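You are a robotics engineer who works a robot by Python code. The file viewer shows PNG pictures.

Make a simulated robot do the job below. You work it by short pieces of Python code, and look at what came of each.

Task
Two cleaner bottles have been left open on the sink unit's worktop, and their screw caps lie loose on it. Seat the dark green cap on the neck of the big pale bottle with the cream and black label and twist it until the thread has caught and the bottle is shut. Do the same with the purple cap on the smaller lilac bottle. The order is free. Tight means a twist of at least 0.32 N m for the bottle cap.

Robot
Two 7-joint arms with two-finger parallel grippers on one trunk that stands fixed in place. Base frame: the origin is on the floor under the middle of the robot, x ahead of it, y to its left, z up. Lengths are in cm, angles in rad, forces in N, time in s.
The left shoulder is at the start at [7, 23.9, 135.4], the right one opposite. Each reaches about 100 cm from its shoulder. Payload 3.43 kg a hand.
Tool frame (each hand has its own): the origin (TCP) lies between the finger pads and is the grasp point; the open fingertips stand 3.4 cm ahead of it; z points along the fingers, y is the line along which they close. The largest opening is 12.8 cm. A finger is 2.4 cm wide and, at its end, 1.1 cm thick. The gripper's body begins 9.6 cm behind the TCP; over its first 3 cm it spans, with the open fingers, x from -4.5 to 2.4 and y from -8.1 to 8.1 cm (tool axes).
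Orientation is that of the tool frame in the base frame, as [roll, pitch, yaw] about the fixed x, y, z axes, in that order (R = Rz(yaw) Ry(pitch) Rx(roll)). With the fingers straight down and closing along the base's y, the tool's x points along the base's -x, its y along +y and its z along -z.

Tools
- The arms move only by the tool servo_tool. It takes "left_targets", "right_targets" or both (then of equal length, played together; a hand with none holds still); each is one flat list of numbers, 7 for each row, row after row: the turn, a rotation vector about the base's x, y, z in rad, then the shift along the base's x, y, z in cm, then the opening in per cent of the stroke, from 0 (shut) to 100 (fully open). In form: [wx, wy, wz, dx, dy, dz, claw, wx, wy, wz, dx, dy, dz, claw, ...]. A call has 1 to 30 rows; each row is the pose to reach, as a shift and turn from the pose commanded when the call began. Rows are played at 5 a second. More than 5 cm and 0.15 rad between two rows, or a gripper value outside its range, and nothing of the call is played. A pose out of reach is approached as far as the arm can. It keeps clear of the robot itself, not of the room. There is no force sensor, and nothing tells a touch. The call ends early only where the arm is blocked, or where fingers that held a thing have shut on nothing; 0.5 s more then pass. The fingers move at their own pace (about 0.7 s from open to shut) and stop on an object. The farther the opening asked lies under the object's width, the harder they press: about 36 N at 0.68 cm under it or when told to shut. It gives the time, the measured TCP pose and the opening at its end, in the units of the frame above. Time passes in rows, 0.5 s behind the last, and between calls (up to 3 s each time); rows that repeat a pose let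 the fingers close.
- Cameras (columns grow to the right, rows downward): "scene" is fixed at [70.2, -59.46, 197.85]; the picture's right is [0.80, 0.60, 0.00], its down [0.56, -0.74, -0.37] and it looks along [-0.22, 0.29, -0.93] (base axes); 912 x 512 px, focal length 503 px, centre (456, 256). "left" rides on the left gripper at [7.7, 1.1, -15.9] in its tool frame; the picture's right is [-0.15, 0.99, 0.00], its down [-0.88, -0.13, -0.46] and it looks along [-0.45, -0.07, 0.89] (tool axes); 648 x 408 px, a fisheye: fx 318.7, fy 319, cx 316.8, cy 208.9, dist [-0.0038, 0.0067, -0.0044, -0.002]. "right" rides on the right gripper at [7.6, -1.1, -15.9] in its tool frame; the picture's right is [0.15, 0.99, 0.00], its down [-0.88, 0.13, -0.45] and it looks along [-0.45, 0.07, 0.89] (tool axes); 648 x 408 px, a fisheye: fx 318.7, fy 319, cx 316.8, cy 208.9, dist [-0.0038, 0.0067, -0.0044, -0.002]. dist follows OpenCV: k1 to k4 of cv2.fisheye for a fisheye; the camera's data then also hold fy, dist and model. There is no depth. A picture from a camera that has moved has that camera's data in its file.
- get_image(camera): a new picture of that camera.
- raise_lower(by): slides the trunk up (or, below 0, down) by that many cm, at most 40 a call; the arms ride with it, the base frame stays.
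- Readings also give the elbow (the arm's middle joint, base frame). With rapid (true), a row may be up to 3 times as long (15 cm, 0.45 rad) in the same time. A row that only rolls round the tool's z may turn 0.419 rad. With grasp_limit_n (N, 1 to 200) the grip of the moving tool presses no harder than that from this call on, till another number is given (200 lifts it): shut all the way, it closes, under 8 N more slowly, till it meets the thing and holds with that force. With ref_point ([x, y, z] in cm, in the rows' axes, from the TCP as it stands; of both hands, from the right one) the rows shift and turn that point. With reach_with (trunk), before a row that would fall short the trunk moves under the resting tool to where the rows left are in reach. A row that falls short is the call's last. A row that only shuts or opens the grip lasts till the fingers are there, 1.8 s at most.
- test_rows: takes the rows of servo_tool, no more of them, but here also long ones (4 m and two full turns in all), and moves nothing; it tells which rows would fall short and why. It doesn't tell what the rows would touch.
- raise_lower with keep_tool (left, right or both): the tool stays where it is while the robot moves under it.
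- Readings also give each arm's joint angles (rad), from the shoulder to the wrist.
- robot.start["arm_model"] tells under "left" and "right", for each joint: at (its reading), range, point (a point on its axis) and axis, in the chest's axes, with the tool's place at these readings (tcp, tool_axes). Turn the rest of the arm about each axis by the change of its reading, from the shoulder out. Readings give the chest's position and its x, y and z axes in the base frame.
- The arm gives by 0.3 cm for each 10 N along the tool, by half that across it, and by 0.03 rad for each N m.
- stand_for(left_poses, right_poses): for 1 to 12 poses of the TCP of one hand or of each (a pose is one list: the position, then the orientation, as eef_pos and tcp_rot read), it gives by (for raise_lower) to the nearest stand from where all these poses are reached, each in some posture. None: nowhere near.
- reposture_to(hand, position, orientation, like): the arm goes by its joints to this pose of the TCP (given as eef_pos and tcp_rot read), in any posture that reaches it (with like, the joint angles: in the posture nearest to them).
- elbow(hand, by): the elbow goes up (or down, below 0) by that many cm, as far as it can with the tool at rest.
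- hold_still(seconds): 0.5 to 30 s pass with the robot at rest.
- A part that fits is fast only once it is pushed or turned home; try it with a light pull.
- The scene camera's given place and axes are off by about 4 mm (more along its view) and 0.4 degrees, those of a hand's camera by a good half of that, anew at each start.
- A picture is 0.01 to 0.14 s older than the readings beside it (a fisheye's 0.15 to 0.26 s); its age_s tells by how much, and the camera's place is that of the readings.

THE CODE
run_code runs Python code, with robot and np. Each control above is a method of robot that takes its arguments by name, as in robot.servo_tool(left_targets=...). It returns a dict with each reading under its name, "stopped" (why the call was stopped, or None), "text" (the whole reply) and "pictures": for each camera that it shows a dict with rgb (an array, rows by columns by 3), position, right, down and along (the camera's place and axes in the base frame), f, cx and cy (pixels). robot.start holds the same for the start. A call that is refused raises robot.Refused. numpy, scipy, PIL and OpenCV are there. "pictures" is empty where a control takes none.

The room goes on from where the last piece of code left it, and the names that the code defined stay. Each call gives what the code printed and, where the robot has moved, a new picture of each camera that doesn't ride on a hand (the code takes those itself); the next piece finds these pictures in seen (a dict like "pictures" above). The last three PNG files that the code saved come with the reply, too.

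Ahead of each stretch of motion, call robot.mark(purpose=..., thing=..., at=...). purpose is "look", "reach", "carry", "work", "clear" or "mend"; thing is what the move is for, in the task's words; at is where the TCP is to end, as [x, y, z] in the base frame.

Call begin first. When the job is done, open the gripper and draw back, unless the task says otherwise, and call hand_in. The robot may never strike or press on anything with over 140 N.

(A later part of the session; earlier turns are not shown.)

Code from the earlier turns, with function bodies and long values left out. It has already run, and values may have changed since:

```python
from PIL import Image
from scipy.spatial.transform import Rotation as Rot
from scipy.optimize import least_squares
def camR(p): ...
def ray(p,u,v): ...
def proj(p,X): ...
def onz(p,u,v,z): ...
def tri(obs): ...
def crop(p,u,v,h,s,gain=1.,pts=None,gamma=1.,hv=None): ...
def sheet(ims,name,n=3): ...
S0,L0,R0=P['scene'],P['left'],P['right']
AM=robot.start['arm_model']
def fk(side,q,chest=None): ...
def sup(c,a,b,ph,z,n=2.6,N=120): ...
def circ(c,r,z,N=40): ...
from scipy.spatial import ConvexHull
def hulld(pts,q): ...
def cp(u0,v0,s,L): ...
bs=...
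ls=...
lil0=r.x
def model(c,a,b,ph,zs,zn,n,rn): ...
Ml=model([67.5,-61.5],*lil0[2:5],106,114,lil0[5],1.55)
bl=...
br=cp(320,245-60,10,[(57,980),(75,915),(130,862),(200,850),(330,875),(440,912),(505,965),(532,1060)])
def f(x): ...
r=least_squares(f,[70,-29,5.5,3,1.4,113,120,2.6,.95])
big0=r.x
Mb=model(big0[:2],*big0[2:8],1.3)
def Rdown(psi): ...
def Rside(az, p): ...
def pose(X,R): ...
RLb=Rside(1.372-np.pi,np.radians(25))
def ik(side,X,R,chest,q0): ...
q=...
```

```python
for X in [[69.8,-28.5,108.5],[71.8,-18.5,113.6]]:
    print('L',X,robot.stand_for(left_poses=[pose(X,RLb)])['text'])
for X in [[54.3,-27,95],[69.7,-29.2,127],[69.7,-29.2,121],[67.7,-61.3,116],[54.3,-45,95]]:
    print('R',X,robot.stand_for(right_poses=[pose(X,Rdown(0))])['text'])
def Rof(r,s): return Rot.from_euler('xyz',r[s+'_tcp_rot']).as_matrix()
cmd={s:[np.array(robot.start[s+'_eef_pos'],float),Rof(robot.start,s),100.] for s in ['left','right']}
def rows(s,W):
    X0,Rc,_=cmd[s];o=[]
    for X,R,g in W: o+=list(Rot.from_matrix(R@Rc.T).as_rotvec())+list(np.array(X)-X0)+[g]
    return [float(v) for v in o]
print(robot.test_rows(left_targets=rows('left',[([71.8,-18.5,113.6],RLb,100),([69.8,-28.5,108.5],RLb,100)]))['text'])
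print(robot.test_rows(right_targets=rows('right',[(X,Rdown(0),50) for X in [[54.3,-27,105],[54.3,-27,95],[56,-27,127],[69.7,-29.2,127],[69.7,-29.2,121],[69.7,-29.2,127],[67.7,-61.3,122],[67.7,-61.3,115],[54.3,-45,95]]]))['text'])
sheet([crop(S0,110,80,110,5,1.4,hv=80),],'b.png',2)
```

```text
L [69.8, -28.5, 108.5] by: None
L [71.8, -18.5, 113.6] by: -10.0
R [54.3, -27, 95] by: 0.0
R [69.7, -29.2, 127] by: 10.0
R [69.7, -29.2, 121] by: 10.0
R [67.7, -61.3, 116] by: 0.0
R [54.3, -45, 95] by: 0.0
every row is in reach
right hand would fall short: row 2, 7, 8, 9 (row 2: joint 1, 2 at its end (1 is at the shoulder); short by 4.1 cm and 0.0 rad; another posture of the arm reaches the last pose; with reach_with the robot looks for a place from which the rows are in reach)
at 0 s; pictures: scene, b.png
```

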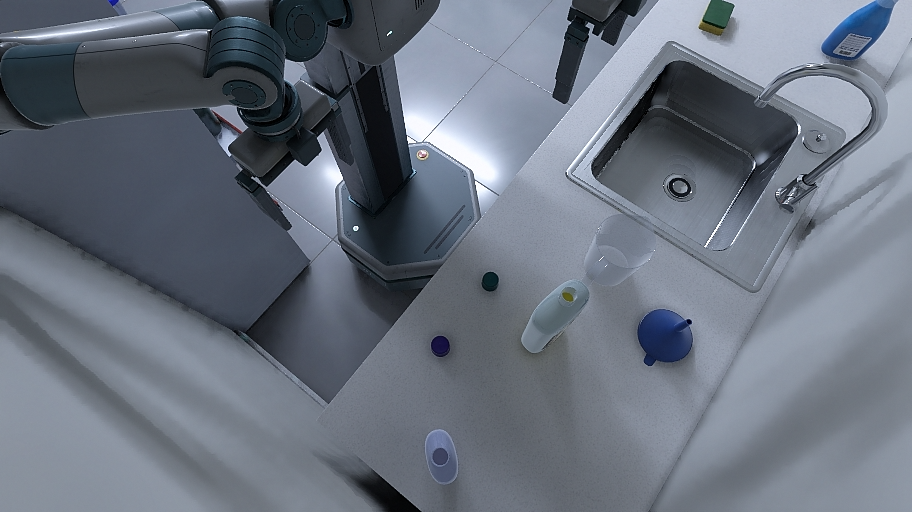

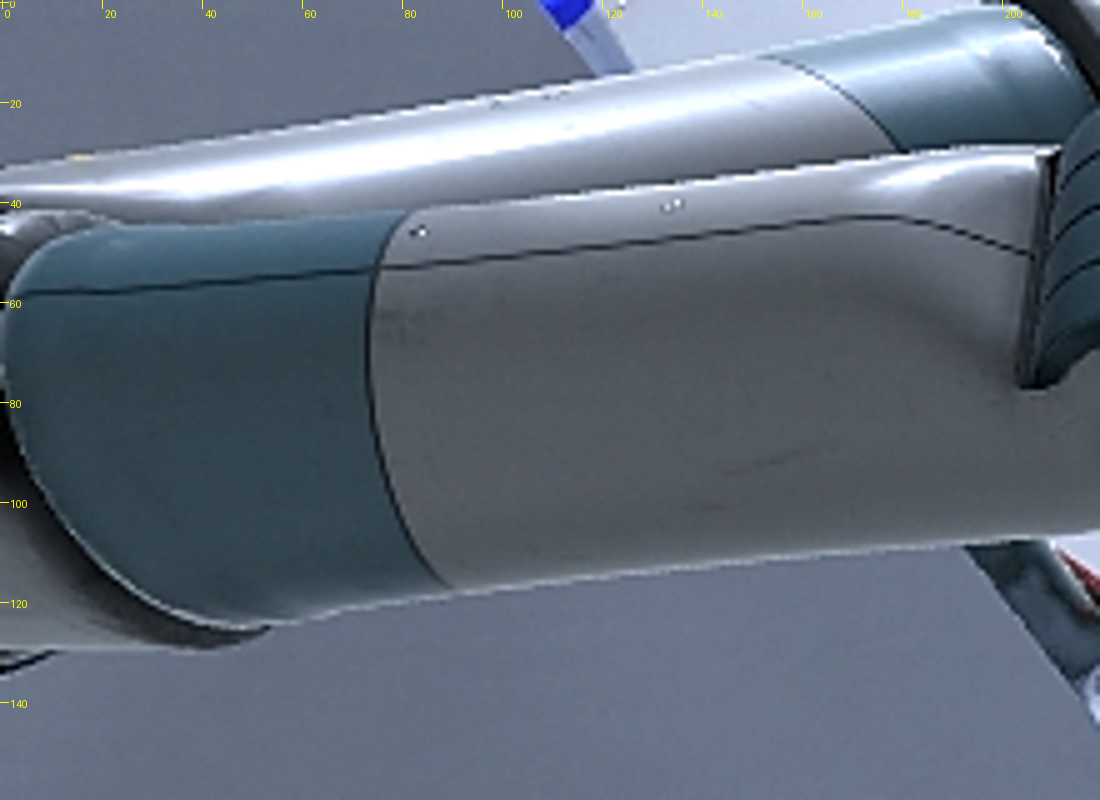

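```python
q0=np.array(robot.start['right_joint angles'])
for seed in [[2.0,.7,-1.9,1.9,-.6,1.2,-2.3],[1.6,.8,-1.5,1.9,-1.2,1.2,-2.3],[1.3,.8,-1.2,1.9,-1.5,1.2,-2.3]]:
    q,e,el=ik('right',np.array([53,-28,110]),Rdown(0),126,seed);print(q,e,el)
    for t in np.linspace(0,1,7):
        X,R,p=fk('right',q0+(q-q0)*t,126);print('   ',X,R[:,2],p[3],p[5])
    for X in [[54.3,-27,95],[69.7,-29.2,127],[69.7,-29.2,121],[67.7,-61.3,116],[54.3,-45,95],[55,-35,116]]:
        q,e,el=ik('right',np.array(X),Rdown(0),126,q);print(X,q,round(e,2),el)
```

```text
[ 2.165  0.849 -2.16   2.024 -1.273  1.305 -2.121] 9.777964961431738e-05 [ 33.218 -54.27  141.501]
    [ 29.715 -42.575 124.554] [ 0.002 -0.    -1.   ] [  2.728 -62.626 144.147] [ 29.65  -42.566 148.155]
    [ 32.52  -42.956 119.762] [ 0.044  0.234 -0.971] [  3.362 -65.714 135.224] [ 31.484 -48.484 142.682]
    [ 36.912 -40.018 115.32 ] [ 0.036  0.4   -0.916] [  8.335 -66.794 128.252] [ 36.042 -49.464 136.931]
    [ 41.675 -34.767 112.18 ] [-0.015  0.466 -0.884] [ 16.042 -65.91  125.128] [ 42.023 -45.774 133.054]
    [ 45.766 -29.333 110.25 ] [-0.069  0.417 -0.906] [ 24.208 -63.292 126.692] [ 47.392 -39.181 131.636]
    [ 49.265 -26.353 109.231] [-0.073  0.255 -0.964] [ 30.529 -59.287 132.592] [ 50.981 -32.368 131.988]
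    [ 53. -28. 110.] [-0.  0. -1.] [ 33.218 -54.27  141.501] [ 52.99  -28.003 133.601]
[54.3, -27, 95] [ 1.892  0.782 -2.241  1.984 -1.527  1.082 -2.028] 0.0 [ 38.23  -52.295 134.276]
[69.7, -29.2, 127] [ 2.136  0.557 -1.968  1.174 -1.107  1.686 -2.594] 0.0 [ 39.773 -44.027 145.274]
[69.7, -29.2, 121] [ 2.075  0.598 -1.989  1.277 -1.145  1.584 -2.548] 0.0 [ 40.159 -45.566 142.784]
[67.7, -61.3, 116] [ 1.815  0.993 -1.612  1.073 -1.57   1.744 -3.002] 3.4 [ 32.418 -58.032 132.198]
[54.3, -45, 95] [ 1.526  1.188 -1.716  1.832 -1.636  1.395 -2.491] 0.0 [ 25.982 -62.453 124.704]
[55, -35, 116] [ 1.861  1.011 -1.59   1.876 -1.354  1.739 -2.26 ] 0.0 [ 31.506 -58.487 133.256]
[ 1.793  0.931 -1.65   2.024 -1.408  1.603 -2.051] 5.600513768384284e-05 [ 34.601 -56.333 131.995]
    [ 29.715 -42.575 124.554] [ 0.002 -0.    -1.   ] [  2.728 -62.626 144.147] [ 29.65  -42.566 148.155]
    [ 32.207 -44.008 120.497] [ 0.037  0.164 -0.986] [  3.497 -65.513 136.143] [ 31.324 -47.881 143.76 ]
    [ 35.994 -42.886 116.28 ] [ 0.037  0.285 -0.958] [  7.545 -66.739 129.364] [ 35.099 -49.609 138.885]
    [ 40.537 -39.543 112.859] [ 0.007  0.34  -0.94 ] [ 14.023 -66.291 125.082] [ 40.357 -47.57  135.051]
    [ 45.077 -34.986 110.666] [-0.031  0.313 -0.949] [ 21.644 -64.27  124.081] [ 45.799 -42.382 133.066]
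    [ 49.182 -30.651 109.693] [-0.043  0.198 -0.979] [ 28.952 -60.868 126.529] [ 50.189 -35.316 132.806]
    [ 53. -28. 110.] [-0.  0. -1.] [ 34.601 -56.333 131.995] [ 52.989 -28.003 133.6  ]
[54.3, -27, 95] [ 1.555  0.887 -1.76   1.984 -1.663  1.39  -2.035] 0.0 [ 36.576 -55.1   124.931]
[69.7, -29.2, 127] [ 1.944  0.59  -1.57   1.174 -1.358  1.881 -2.524] 0.0 [ 41.885 -45.035 139.675]
[69.7, -29.2, 121] [ 1.867  0.635 -1.586  1.277 -1.387  1.793 -2.482] 0.0 [ 41.894 -46.713 136.604]
[67.7, -61.3, 116] [ 1.815  0.993 -1.612  1.073 -1.571  1.744 -3.002] 3.4 [ 32.418 -58.032 132.196]
[54.3, -45, 95] [ 1.526  1.188 -1.716  1.832 -1.636  1.395 -2.491] 0.0 [ 25.981 -62.453 124.702]
[55, -35, 116] [ 1.861  1.011 -1.59   1.876 -1.354  1.739 -2.26 ] 0.0 [ 31.507 -58.487 133.253]
[ 1.557  0.919 -1.334  2.024 -1.478  1.777 -2.029] 6.711471544543068e-05 [ 35.546 -56.061 126.406]
    [ 29.715 -42.575 124.554] [ 0.002 -0.    -1.   ] [  2.728 -62.626 144.147] [ 29.65  -42.566 148.155]
    [ 32.148 -44.377 120.804] [ 0.031  0.131 -0.991] [  3.875 -65.49  136.363] [ 31.401 -47.48  144.188]
    [ 35.701 -43.936 116.74 ] [ 0.031  0.229 -0.973] [  7.804 -66.722 129.524] [ 34.96  -49.337 139.702]
    [ 40.07  -41.355 113.24 ] [ 0.006  0.275 -0.961] [ 13.923 -66.295 124.629] [ 39.908 -47.845 135.93 ]
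    [ 44.682 -37.216 110.865] [-0.025  0.255 -0.967] [ 21.313 -64.269 122.366] [ 45.259 -43.246 133.675]
    [ 49.045 -32.431 109.787] [-0.036  0.163 -0.986] [ 28.881 -60.789 123.011] [ 49.885 -36.27  133.058]
    [ 53. -28. 110.] [ 0.  0. -1.] [ 35.546 -56.061 126.406] [ 52.989 -28.003 133.6  ]
[54.3, -27, 95] [ 1.328  0.892 -1.454  1.984 -1.739  1.565 -2.058] 0.0 [ 35.687 -55.229 119.332]
[69.7, -29.2, 127] [ 1.823  0.577 -1.322  1.174 -1.516  2.007 -2.506] 0.0 [ 43.278 -44.643 136.208]
[69.7, -29.2, 121] [ 1.734  0.623 -1.333  1.277 -1.536  1.927 -2.466] 0.0 [ 43.067 -46.348 132.75 ]
[67.7, -61.3, 116] [ 1.815  0.993 -1.612  1.073 -1.571  1.744 -3.002] 3.4 [ 32.418 -58.032 132.196]
[54.3, -45, 95] [ 1.526  1.188 -1.716  1.832 -1.636  1.395 -2.491] 0.0 [ 25.981 -62.454 124.702]
[55, -35, 116] [ 1.861  1.011 -1.59   1.876 -1.354  1.739 -2.26 ] 0.0 [ 31.507 -58.487 133.253]
at 0 s; pictures: none, as the robot has not moved
```

```python
LOG=[]; V={'S0':S0,'L0':L0,'R0':R0}; VR={k:robot.start for k in V}
def snap(name):
    c={'S':'scene','L':'left','R':'right'}[name[0]]
    r=robot.get_image(camera=c); V[name]=r['pictures'][c]; VR[name]=last; return V[name]
robot.mark(purpose='reach',thing='dark green cap',at=[54.0,-27.2,104])
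last=robot.raise_lower(by=-8); print(last['text'])
snap('L1');snap('R1')
last=robot.reposture_to(hand='right',position=[54.0,-27.2,104],orientation=[np.pi,0,np.pi],like=[2.05,0.82,-2.15,2.0,-1.35,1.25,-2.08]); print(last['text'])
snap('L2');snap('R2')
for k in ['L2','R2']: Image.fromarray(V[k]['rgb']).resize((1296,816),Image.BICUBIC).save(k+'.png')
```

```text
t: 1.6
left_eef_pos: [52.12, -4.08, 132.2]
left_tcp_rot: [3.139, -0.002, 3.141]
left_opening: 12.77
left_joint angles: [2.224, 0.176, -1.691, 1.539, -0.932, 1.6, -1.81]
left_elbow: [41.39, 28.28, 153.06]
right_eef_pos: [29.9, -42.81, 125.81]
right_tcp_rot: [3.14, -0.002, 3.14]
right_opening: 12.82
right_joint angles: [0.408, 2.011, 0.08, 2.342, -0.923, 1.63, -2.424]
right_elbow: [2.83, -62.63, 145.6]
trunk travel left (down, up): [-75.4, 18.6]
chest position: [0.31, -0.26, 127.42]
chest axes: [[1.0, 0.0, -0.0025], [0.0, 1.0, 0.0017], [0.0025, -0.0017, 1.0]]
t: 7.4
left_eef_pos: [52.11, -4.15, 132.06]
left_tcp_rot: [3.139, -0.002, 3.141]
left_opening: 12.77
left_joint angles: [2.231, 0.175, -1.7, 1.543, -0.925, 1.592, -1.81]
left_elbow: [41.02, 28.15, 153.32]
right_eef_pos: [53.96, -27.09, 104.0]
right_tcp_rot: [3.139, -0.002, -3.141]
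right_opening: 12.82
right_joint angles: [2.005, 0.831, -2.152, 2.028, -1.41, 1.222, -2.059]
right_elbow: [35.79, -53.67, 138.89]
trunk travel left (down, up): [-75.4, 18.6]
chest position: [0.59, -0.04, 127.41]
chest axes: [[1.0, 0.0, -0.004], [0.0, 1.0, 0.0013], [0.004, -0.0013, 1.0]]
at 7 s; pictures: scene, L2.png, R2.png
```

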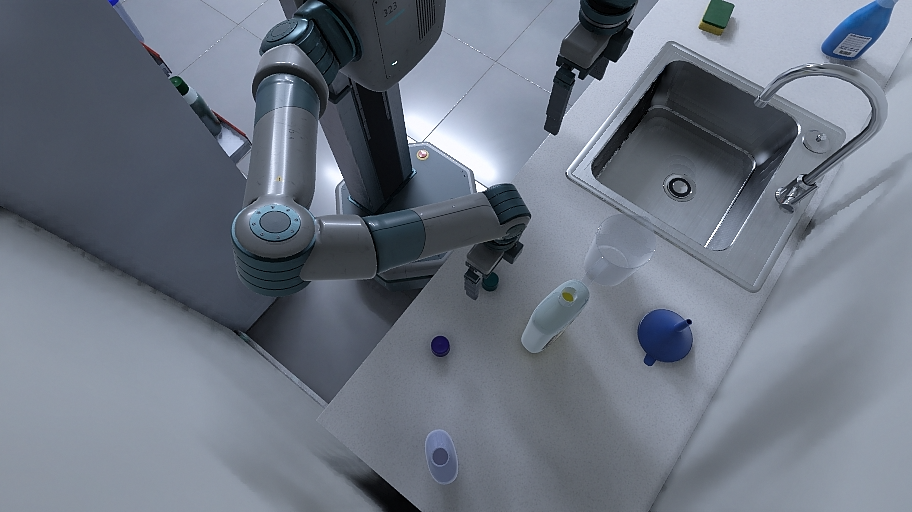

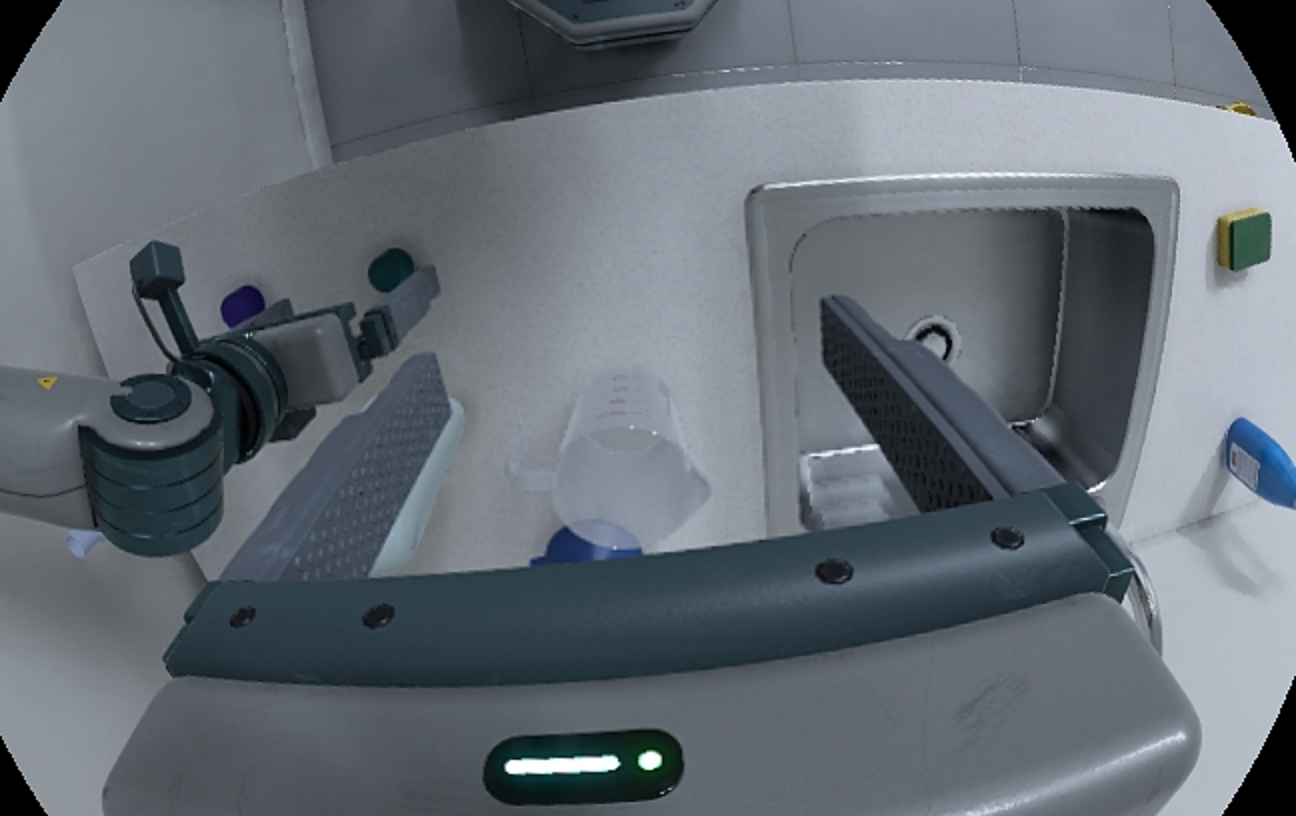

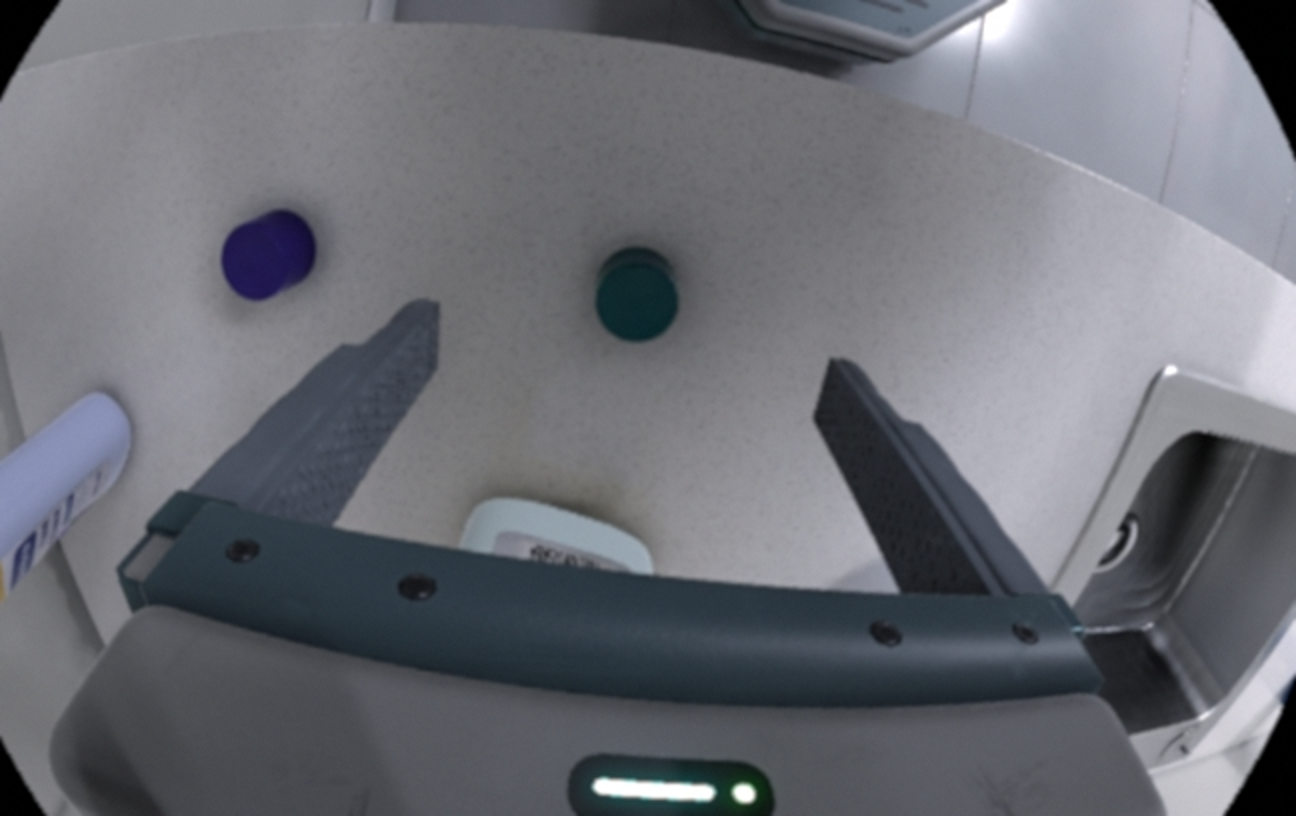

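```python
snap('S2')
def toolpts(name,pts):
    s={'L':'left','R':'right'}[name[0]]; r=VR[name]
    return np.array(pts)@Rof(r,s).T+np.array(r[s+'_eef_pos'])
tips=[[x,y,3.4] for y in (-6.4,6.4) for x in (1.2,-1.2)]
ims=[]
for k in ['R2','L2']:
    q=proj(V[k],toolpts(k,tips));print(k,q)
    for c in (q[:2].mean(0),q[2:].mean(0)): ims.append(crop(V[k],*c,30,10,1.5,q)); print(np.round(c-30))
sheet(ims,'a.png',2)
for k in V:
    if k[0]!='S':
        s={'L':'left','R':'right'}[k[0]];r=VR[k];print(k,Rof(r,s).T@(V[k]['position']-r[s+'_eef_pos']),Rof(r,s).T@V[k]['along'])
```

```text
R2 [[223.944 147.891]
 [222.628 181.501]
 [414.016 174.985]
 [405.077 206.295]]
[193. 135.]
[380. 161.]
L2 [[216.716 176.853]
 [225.742 207.983]
 [406.481 149.798]
 [407.832 183.323]]
[191. 162.]
[377. 137.]
L0 [  7.783   1.167 -16.031] [-0.453 -0.069  0.889]
R0 [  7.368  -1.016 -16.072] [-0.45   0.066  0.891]
L1 [  7.813   1.317 -15.961] [-0.452 -0.067  0.89 ]
R1 [  7.591  -1.106 -16.197] [-0.451  0.067  0.89 ]
L2 [  7.703   1.457 -16.161] [-0.452 -0.068  0.89 ]
R2 [  7.563  -1.274 -16.198] [-0.449  0.07   0.891]
at 7 s; pictures: a.png
```

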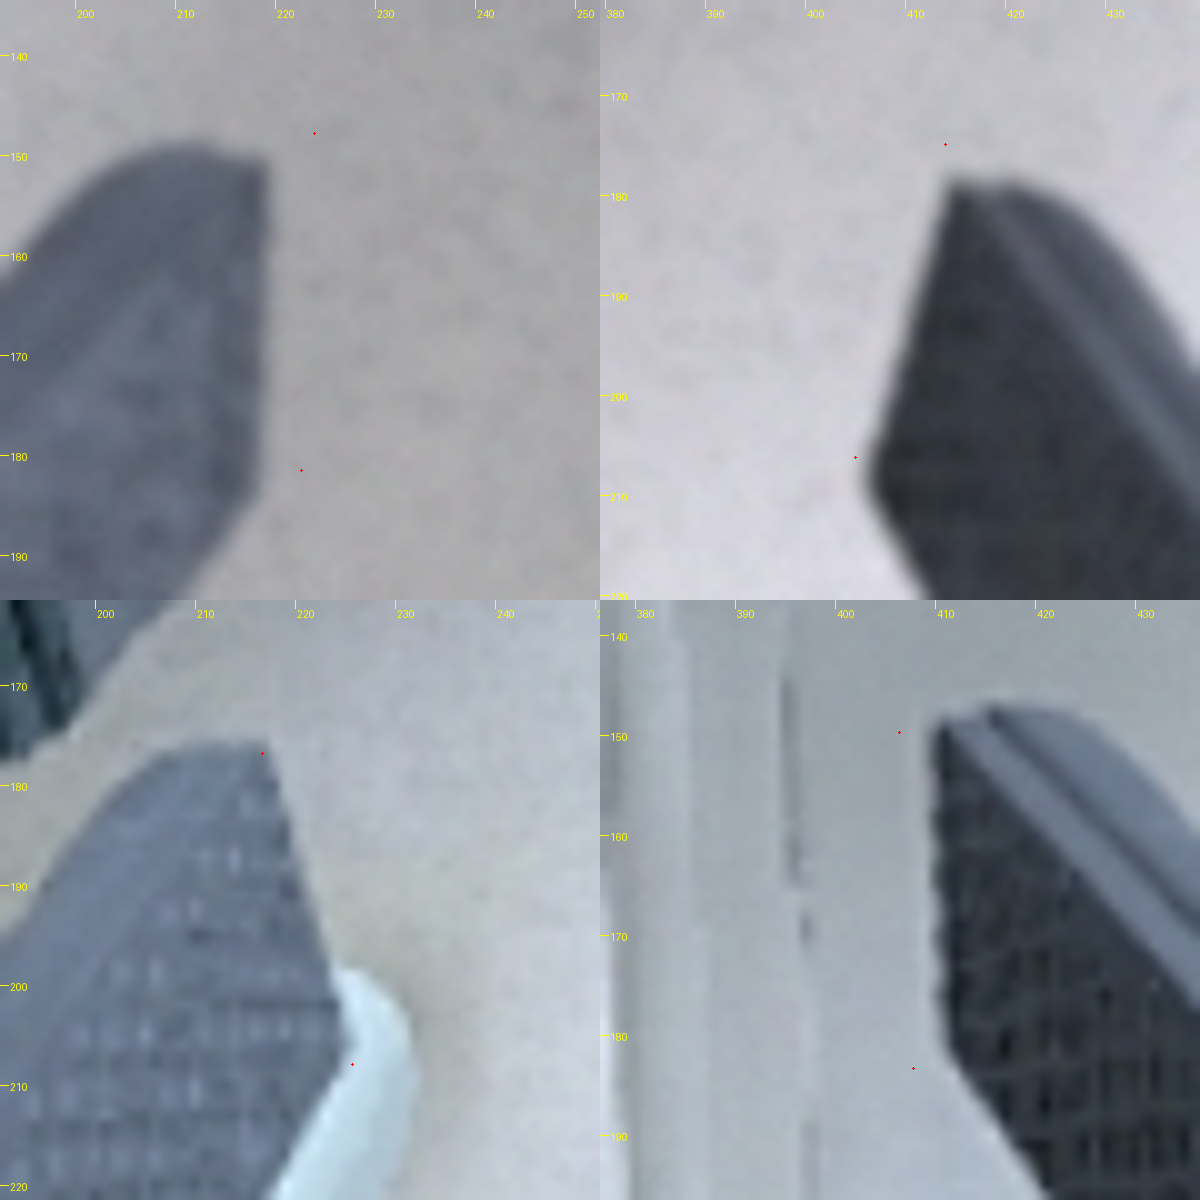

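```python
for k in V: print(k,V[k]['position'])
from scipy.ndimage import map_coordinates, gaussian_filter
def edges(p,poly,span=4,N=48,chan=None):
    # subpixel edge points near a convex polygon, along its normals
    H=poly[ConvexHull(poly).vertices]; H=np.vstack([H,H[:1]])
    s=np.r_[0,np.cumsum(np.linalg.norm(np.diff(H,axis=0),axis=1))]
    t=np.linspace(0,s[-1],N,endpoint=False)
    g=lambda t: np.stack([np.interp(t%s[-1],s,H[:,0]),np.interp(t%s[-1],s,H[:,1])],1)
    Q=g(t);T=g(t+1)-g(t-1);T/=np.linalg.norm(T,axis=1)[:,None];Nn=np.stack([T[:,1],-T[:,0]],1)
    im=[gaussian_filter(p['rgb'][...,c].astype(float),.6) for c in range(3)]
    d=np.arange(-span,span+.01,.1);out=[]
    for q,n in zip(Q,Nn):
        pts=q+d[:,None]*n
        pr=np.stack([map_coordinates(i,[pts[:,1],pts[:,0]],order=3,prefilter=False) for i in im],1)
        gr=np.linalg.norm(np.gradient(pr,axis=0),axis=1);i=gr.argmax()
        if 2<i<len(d)-3: out.append(pts[i])
    return np.array(out)
def cyl(c,r,z0,z1): return np.vstack([circ(c,r,z0,60),circ(c,r,z1,60)])
def shifted(p,M,uv):
    q=proj(p,M); return q-(q.max(0)+q.min(0))/2+np.array(uv)
def blob(p,M):
    q=proj(p,M);c=q.mean(0);h=int(np.ptp(q,axis=0).max()/2+6);u0,v0=int(c[0]-h),int(c[1]-h)
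    a=p['rgb'][v0:v0+2*h,u0:u0+2*h,0].astype(float);m=a<(np.percentile(a,10)+np.percentile(a,80))/2
    ys,xs=np.nonzero(m);return (u0+xs.mean(),v0+ys.mean())
G0=cyl([54.3,-27],1.72,91,94);P0=cyl([54.3,-45],1.9,91,94)
SIL=[]
for k,o in [(k,'g') for k in ['S0','L0','R0','L1','R1','R2']]+[(k,'p') for k in ['S0','L0','R0','L1','R1','R2']]:
    M=G0 if o=='g' else P0
    e=edges(V[k],shifted(V[k],M,blob(V[k],M)),3); SIL.append((k,o,e))
sheet([crop(V[k],*e.mean(0),27,6,1.4,e) for k,o,e in SIL],'a.png',4)
MNT={'L':(np.array([7.7,1.1,-15.9])),'R':np.array([7.6,-1.1,-15.9])}
MR={c:Rot.from_matrix([Rof(VR[c+i],s).T@camR(V[c+i]) for i in '012']).mean().as_matrix() for c,s in [('L','left'),('R','right')]}
def setR(p,pos,R):
    q=dict(p);q['position']=pos;q['right'],q['down'],q['along']=R.T;return q
def corr(p,d,e=None):
    R=camR(p);pos=np.array(p['position'])+R@d[:3];R=R@Rot.from_rotvec(d[3:]).as_matrix()
    if e is not None: pos=pos+e[:3];R=Rot.from_rotvec(e[3:]).as_matrix()@R
    return setR(p,pos,R)
TIP={'R':np.array([[219.6,150.3],[218.3,184],[414.3,177.8],[405.7,209.2]]),'L':np.array([[217.3,175.3],[226.2,206.6],[409.7,148],[411,181.6]])}
views=['S0','L0','R0','L1','R1','R2']
PT={'lil':[('S0',440,456),('L0',59,250.3)],'sink':[('S0',566,173),('L0',367.5,89),('R0',502,235)]}
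def unpack(x):
    D={c:x[6*i:6*i+6] for i,c in enumerate('SLR')};E={k:x[18+6*i:24+6*i] for i,k in enumerate(views)};return D,E,x[18+6*len(views):]
def f(x):
    D,E,y=unpack(x);C={k:corr(V[k],D[k[0]],E[k]) for k in views}
    zt,gx,gy,gr,gh,px,py,pr,ph=y[:9];res=[]
    M={'g':cyl([gx,gy],gr,zt,zt+gh),'p':cyl([px,py],pr,zt,zt+ph)}
    for k,o,e in SIL: res.append(hulld(proj(C[k],M[o]),e)/.7)
    for c in 'LR': res.append(((proj(corr(setR(V[c+'0'],MNT[c],MR[c]),D[c]),np.array(tips)+[0,0,y[12]])-TIP[c])/.5).ravel())
    for k,u,v in PT['lil']: res.append((proj(C[k],y[9:12])[0]-[u,v])/.4)
    res.append(D['S']/np.r_[.4,.4,.6,[.007]*3]);res+= [D[c]/np.r_[[.22]*3,[.004]*3] for c in 'LR']
    for k in views: res.append(E[k]/(np.r_[[.1]*3,[.001]*3]*(0.01 if k[0]=='S' else 1)))
    res.append([y[12]/.05])
    return np.concatenate(res)
x0=np.r_[np.zeros(18+6*len(views)),91,54.3,-27,1.72,3,54.3,-45,1.9,3,67.8,-61.3,114,0]
r=least_squares(f,x0,x_scale='jac');D,E,y=unpack(r.x);print(D,E,y,2*r.cost,len(r.fun))
print(np.sqrt(np.diag(np.linalg.inv(r.jac.T@r.jac)))[-13:])
```

```text
S0 [ 70.2  -59.46 197.85]
L0 [ 44.4   -2.82 156.11]
R0 [ 22.45 -44.03 149.77]
L1 [ 44.34  -2.8  148.18]
R1 [ 22.34 -43.93 142.02]
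L2 [ 44.44  -2.73 148.24]
R2 [ 46.43 -28.41 120.21]
S2 [ 70.2  -59.46 197.85]
{'S': array([-0.388,  0.053,  0.028,  0.001, -0.003,  0.001]), 'L': array([ 0.233,  0.107,  0.041, -0.002, -0.001, -0.001]), 'R': array([-0.058, -0.068,  0.231,  0.001,  0.003, -0.   ])} {'S0': array([-0., -0., -0., -0.,  0., -0.]), 'L0': array([-0.004, -0.016, -0.012, -0.   ,  0.   ,  0.   ]), 'R0': array([-0.091,  0.103,  0.055,  0.   ,  0.   ,  0.001]), 'L1': array([ 0.06 , -0.068,  0.003, -0.   , -0.   , -0.   ]), 'R1': array([-0.007, -0.01 ,  0.007, -0.   ,  0.   ,  0.   ]), 'R2': array([ 0.059,  0.008, -0.051,  0.   , -0.   , -0.001])} [ 90.874  54.1   -26.991   1.761   3.039  54.112 -44.995   1.925   2.969  67.76  -61.554 114.013  -0.012] 128.8529781950754 651
[0.159 0.092 0.076 0.011 0.073 0.098 0.089 0.012 0.057 0.133 0.148 0.195 0.048]
at 7 s; pictures: a.png
```

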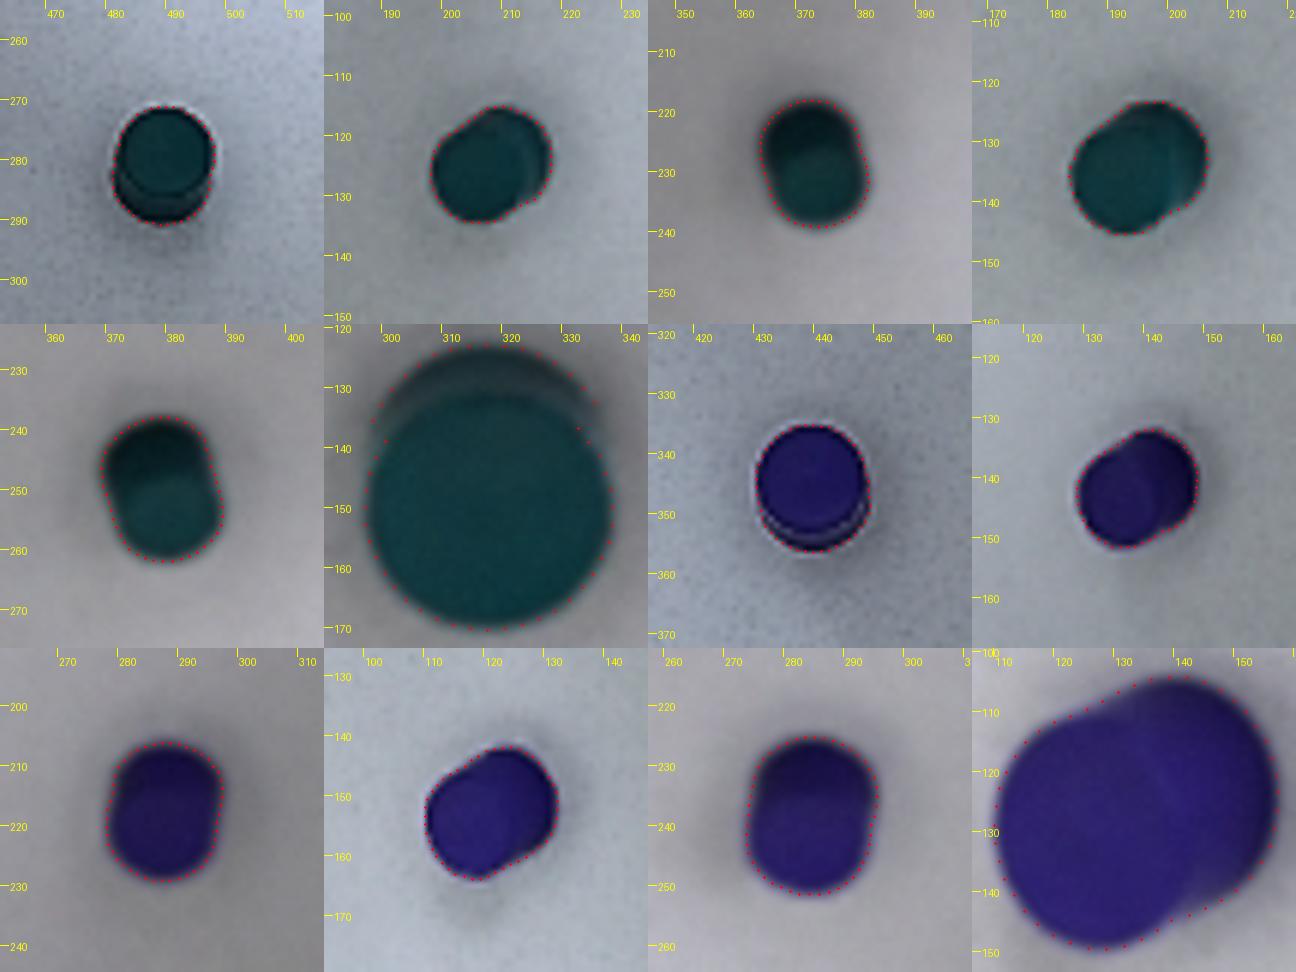

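```python
from scipy.spatial.transform import Slerp
from scipy.interpolate import PchipInterpolator
DD=D; ZT=90.9
cmd['left']=[np.array([52.12,-4.0,132.15]),Rdown(0),100.]
cmd['right']=[np.array([54.0,-27.2,104.]),Rdown(0),100.]
def path(s,keys):
    # keys: (row, X, R, grip); smooth curve from the commanded pose
    K=[(0,*cmd[s])]+list(keys); t=np.array([k[0] for k in K],float); n=int(t[-1])
    te=np.r_[-1,t,n+1]; pad=lambda a: np.array([a[0]]+list(a)+[a[-1]],float)
    T=np.arange(1,n+1)
    X=PchipInterpolator(te,pad([k[1] for k in K]))(T); g=np.interp(T,t,[k[3] for k in K])
    Rs=Rot.from_matrix([k[2] for k in K]); a=np.r_[0,np.cumsum((Rs[1:]*Rs[:-1].inv()).magnitude()+1e-6)]
    u=np.clip(PchipInterpolator(te,pad(a))(T),0,a[-1]); R=Slerp(a,Rs)(u).as_matrix()
    return [(X[i],R[i],float(g[i])) for i in range(n)]
def play(L=None,R=None,test=False,**kw):
    global last
    a={}
    if L and R:
        n=max(len(L),len(R));L=L+[L[-1]]*(n-len(L));R=R+[R[-1]]*(n-len(R))
    if L:a['left_targets']=rows('left',L)
    if R:a['right_targets']=rows('right',R)
    t=robot.test_rows(**a)['text']
    if test or 'every row is in reach' not in t: print('TEST:',t); return False
    last=robot.servo_tool(**a,**kw)
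    if L:cmd['left']=list(L[-1])
    if R:cmd['right']=list(R[-1])
    report(); return last['stopped'] is None
def report():
    print('t',last['t'],'stopped',last['stopped'],'chest',last['chest position'])
    if last['stopped']: print(last['text'])
    for s in ['left','right']:
        e=np.array(last[s+'_eef_pos'])-cmd[s][0]; w=Rot.from_matrix(Rof(last,s)@cmd[s][1].T).as_rotvec()
        print(' ',s,np.array(last[s+'_eef_pos']),'err',e,'rot err',w,'open',last[s+'_opening'],'q',np.array(last[s+'_joint angles']),'elbow',last[s+'_elbow'])
robot.mark(purpose='reach',thing='dark green cap',at=[54.05,-26.95,94.9])
Lp=path('left',[(20,[72.7,-14.1,115.7],RLb,100)])
g=[54.05,-26.95,94.9]
Rp=path('right',[(8,g,Rdown(0),45),(9,g,Rdown(0),45),(13,g,Rdown(0),0)])
if play(Lp,Rp,grasp_limit_n=28):
    snap('L3');snap('R3');snap('S3')
    for k in ['L3','R3']: Image.fromarray(V[k]['rgb']).resize((1296,816),Image.BICUBIC).save(k+'.png')
```

```text
t 12.5 stopped None chest [0.57, -0.17, 127.36]
  left [ 72.52 -14.   115.85] err [-0.18  0.1   0.15] rot err [0.    0.003 0.006] open 12.77 q [ 1.569  0.176 -1.611  0.944 -0.466  1.042 -1.34 ] elbow [49.95, 28.16, 127.11]
  right [ 54.07 -26.91  94.75] err [ 0.02  0.04 -0.15] rot err [-0.001 -0.     0.002] open 3.76 q [ 1.827  0.803 -2.18   2.002 -1.587  1.115 -1.993] elbow [38.06, -52.88, 133.84]
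at 13 s; pictures: scene, L3.png, R3.png
```

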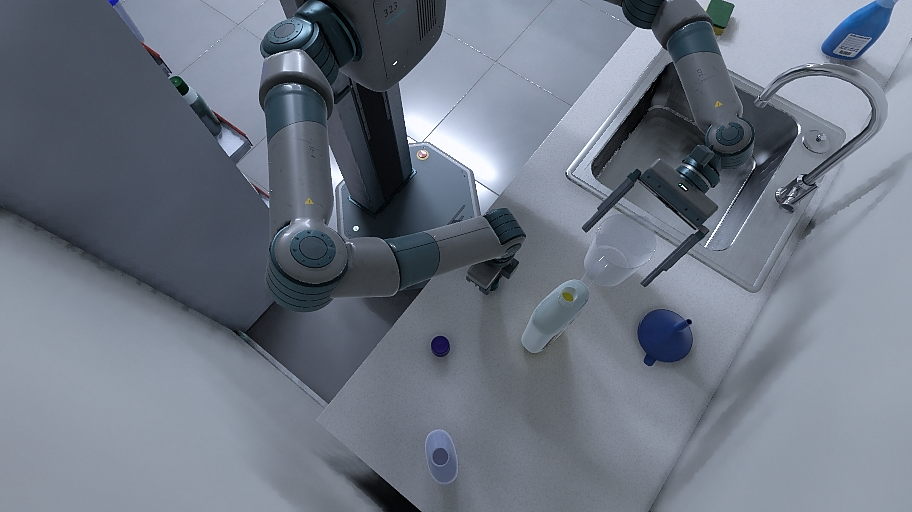

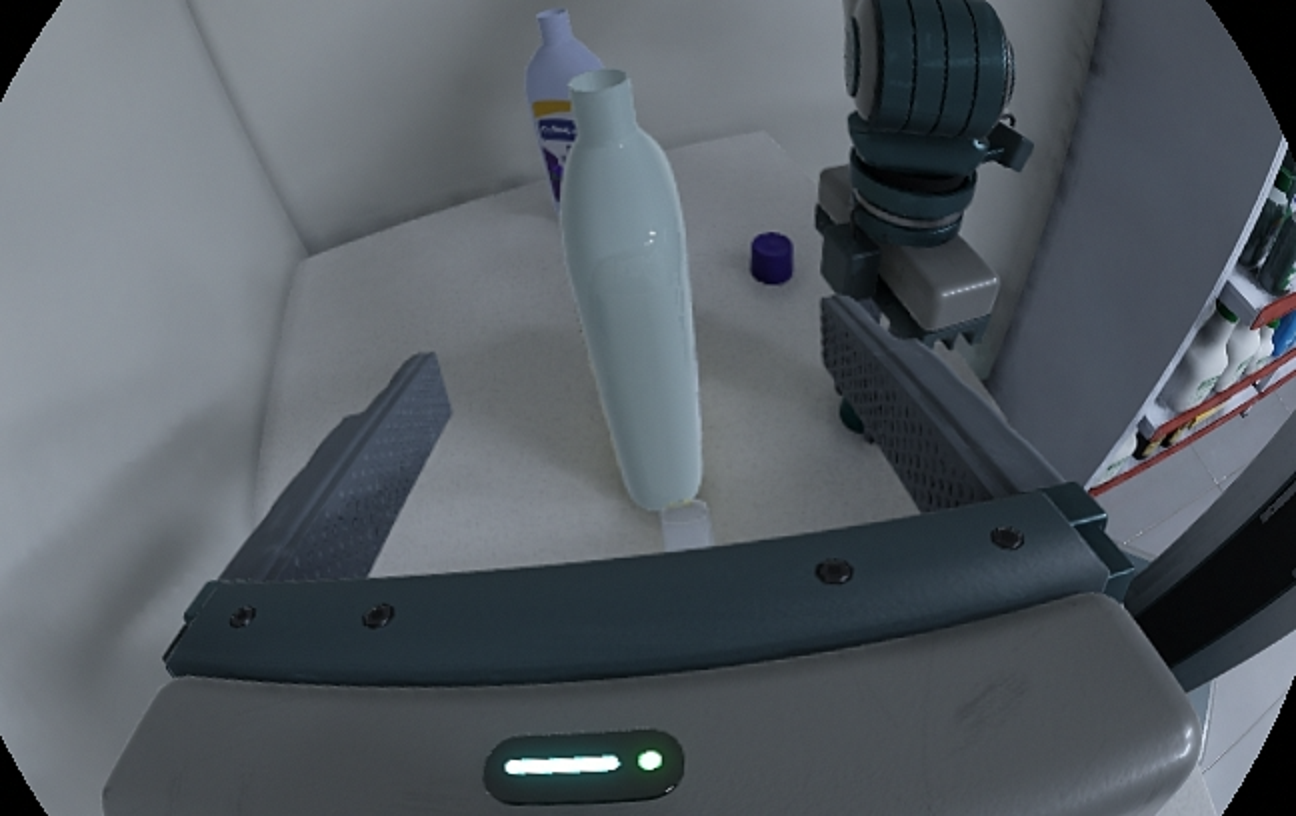

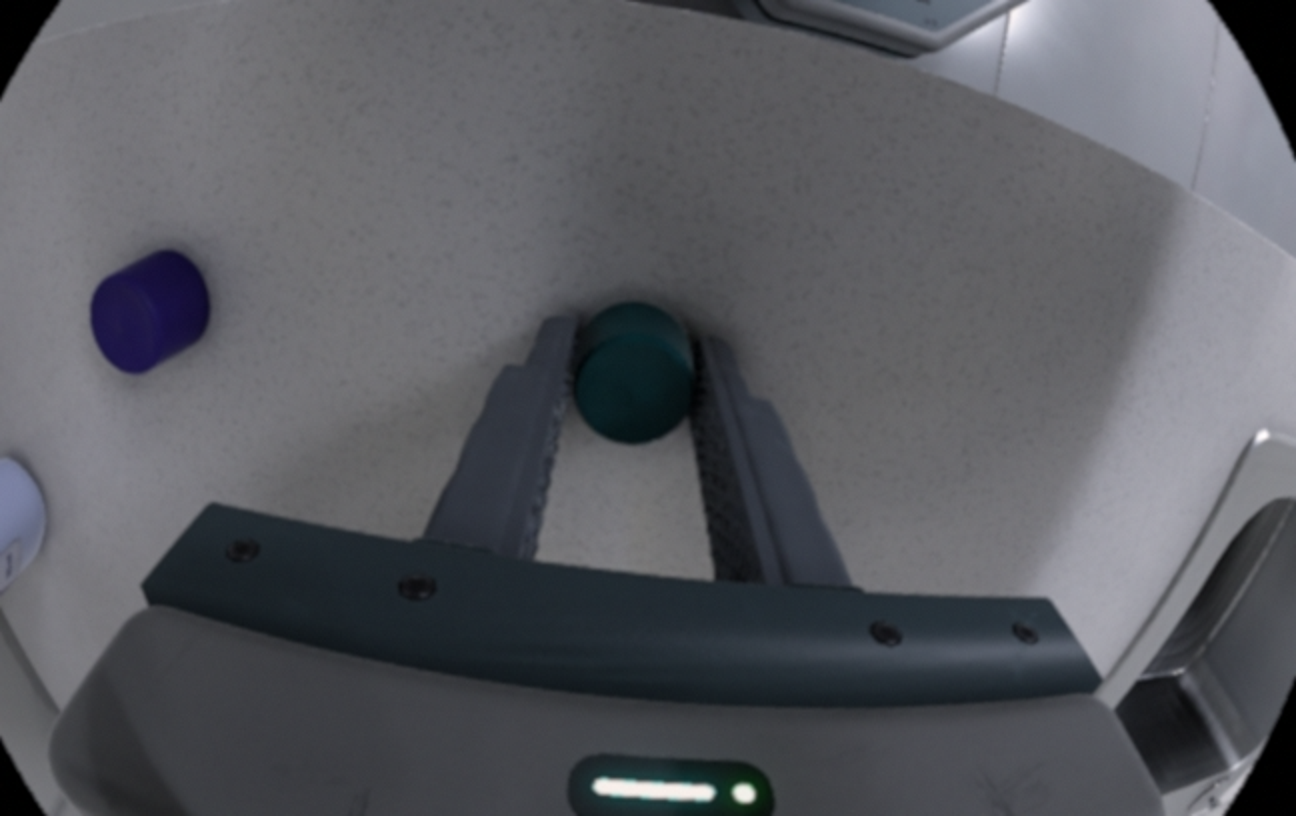

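```python
def C(k): return corr(V[k],DD[k[0]])
def CT(k): return corr(setR(V[k],MNT[k[0]],MR[k[0]]),DD[k[0]])   # camera in tool frame
def capintool(k,r0,h=3.0):
    p=CT(k);x=np.array([0,0,r0,4.1])
    for sp in (5,3):
        e=edges(p,proj(p,cyl(x[:2],x[2],x[3]-h,x[3])),sp,80)
        c=e.mean(0); e=e[abs((e-c)@[.99,.14])<.85*abs((e-c)@[.99,.14]).max()]
        r=least_squares(lambda x:np.r_[hulld(proj(p,cyl(x[:2],x[2],x[3]-h,x[3])),e),(x[2]-r0)/.002],x,loss='soft_l1',f_scale=.5);x=r.x
    return x,np.std(r.fun),e
x,s,e=capintool('R3',1.76);print(x,s)
print(robot.get_image(camera='right')['text'])
q=proj(CT('R3'),np.vstack([cyl(x[:2],x[2],x[3]-3,x[3]),[[a,b,3.4] for a in (1.2,-1.2) for b in (1.88,-1.88)]]))
sheet([crop(V['R3'],317,186,45,7,1.3,q,gamma=.6),crop(V['L3'],300,48,30,10,1.4),crop(V['L3'],277,20,20,15,1.4),crop(V['S3'],568,294,15,20,1.2)],'a.png',2)
```

```text
[0.077 0.004 1.76  3.946] 0.8098266727609916
taken
at 13 s; pictures: a.png
```

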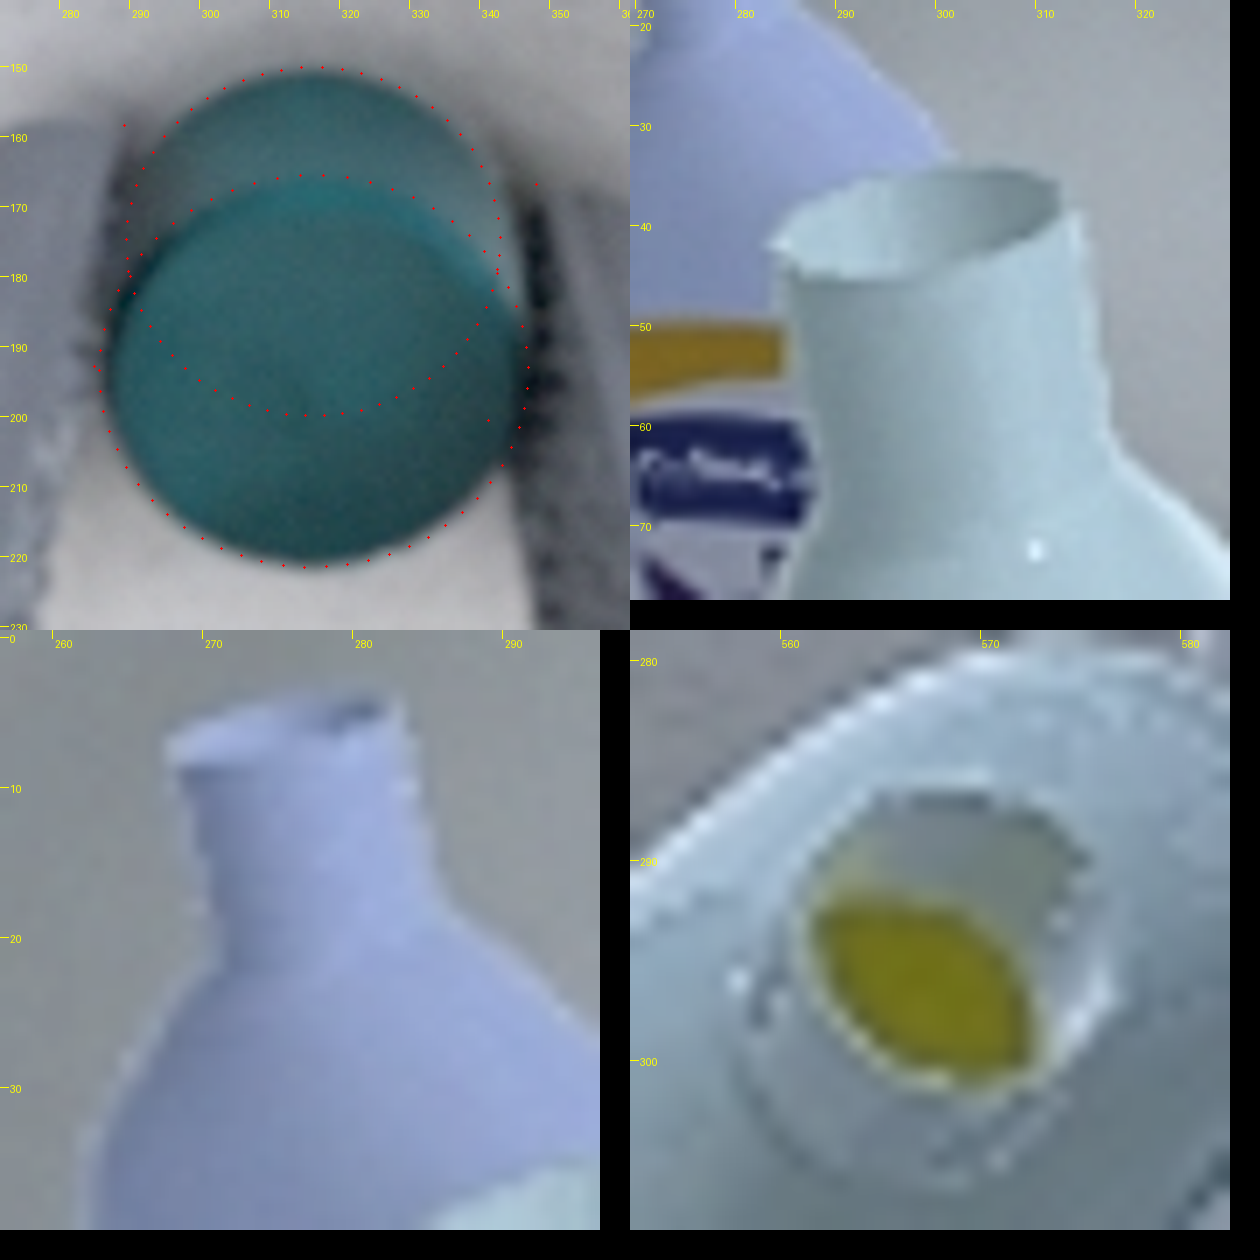

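```python
P1=cyl([54.11,-45],1.92,90.9,93.9)
for k in ['L3','R3']: SIL.append((k,'p',edges(V[k],proj(C(k),P1),3)))
views=['S0','L0','R0','L1','R1','R2','L3','R3']
PT={'lil':[('S0',440,456),('L0',59,250.3),('L3',275.5,5.9)],'big':[('S0',568.5,293.9),('L3',299,39.7)]}
def f(x):
    D,E,y=unpack(x);Cc={k:corr(V[k],D[k[0]],E[k]) for k in views}
    zt,gx,gy,gr,gh,px,py,pr,ph=y[:9];res=[]
    M={'g':cyl([gx,gy],gr,zt,zt+gh),'p':cyl([px,py],pr,zt,zt+ph)}
    for k,o,e in SIL: res.append(hulld(proj(Cc[k],M[o]),e)/.9)
    for c in 'LR': res.append(((proj(corr(setR(V[c+'0'],MNT[c],MR[c]),D[c]),np.array(tips)+[0,0,y[12]])-TIP[c])/.5).ravel())
    for k,u,v in PT['lil']: res.append((proj(Cc[k],y[9:12])[0]-[u,v])/.4)
    for k,u,v in PT['big']: res.append((proj(Cc[k],y[13:16])[0]-[u,v])/.4)
    res.append(D['S']/np.r_[.4,.4,.6,[.007]*3]);res+= [D[c]/np.r_[[.22]*3,[.004]*3] for c in 'LR']
    for k in views: res.append(E[k]/(np.r_[[.1]*3,[.0012]*3]*(0.01 if k[0]=='S' else 1)))
    res.append([y[12]/.05])
    return np.concatenate(res)
x0=np.r_[np.zeros(18+6*len(views)),91,54.3,-27,1.72,3,54.3,-45,1.9,3,67.8,-61.3,114,0,69.7,-29.2,120]
r=least_squares(f,x0,x_scale='jac');DD,E,y=unpack(r.x);print(DD,E,y,2*r.cost,len(r.fun))
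print(np.sqrt(np.diag(np.linalg.inv(r.jac.T@r.jac)))[-16:])
BIG=y[13:16].copy();LIL=y[9:12].copy()
L3=corr(V['L3'],DD['L'],E['L3'])
Mb=np.vstack([sup(BIG,5.9,2.85,1.37,z,2.7,60) for z in (112,108)]+[sup(BIG,5,2.6,1.37,91.5,2.7,60),circ(BIG,1.22,BIG[2]),circ(BIG,1.22,BIG[2]-2.5)])
sheet([crop(L3,315,145,70,4,1.3,proj(L3,Mb),hv=125),crop(S0,556,316,45,8,1.3,proj(C('S0'),Mb))],'a.png')
```

```text
{'S': array([-0.532, -0.131,  0.184, -0.001, -0.003,  0.001]), 'L': array([ 0.238,  0.108,  0.008, -0.002, -0.001, -0.001]), 'R': array([-0.053, -0.059,  0.225,  0.001,  0.003, -0.001])} {'S0': array([-0., -0., -0., -0.,  0.,  0.]), 'L0': array([-0.025, -0.054, -0.001, -0.001,  0.   ,  0.   ]), 'R0': array([-0.064,  0.083,  0.042,  0.001,  0.   ,  0.001]), 'L1': array([ 0.026, -0.099,  0.03 , -0.001, -0.   , -0.   ]), 'R1': array([ 0.005, -0.018,  0.021, -0.   , -0.   ,  0.   ]), 'R2': array([ 0.015, -0.035,  0.034, -0.   , -0.   , -0.001]), 'L3': array([-0.015,  0.059, -0.043,  0.001,  0.   , -0.001]), 'R3': array([ 0.091,  0.077, -0.082,  0.   , -0.   ,  0.   ])} [ 91.017  54.05  -27.046   1.759   3.023  54.056 -45.012   1.918   3.02   67.659 -61.508 114.155  -0.029  69.468 -29.253 118.928] 102.01292517996487 747
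[0.118 0.066 0.068 0.014 0.085 0.068 0.084 0.012 0.05  0.1   0.137 0.125 0.046 0.084 0.127 0.095]
at 13 s; pictures: a.png
```

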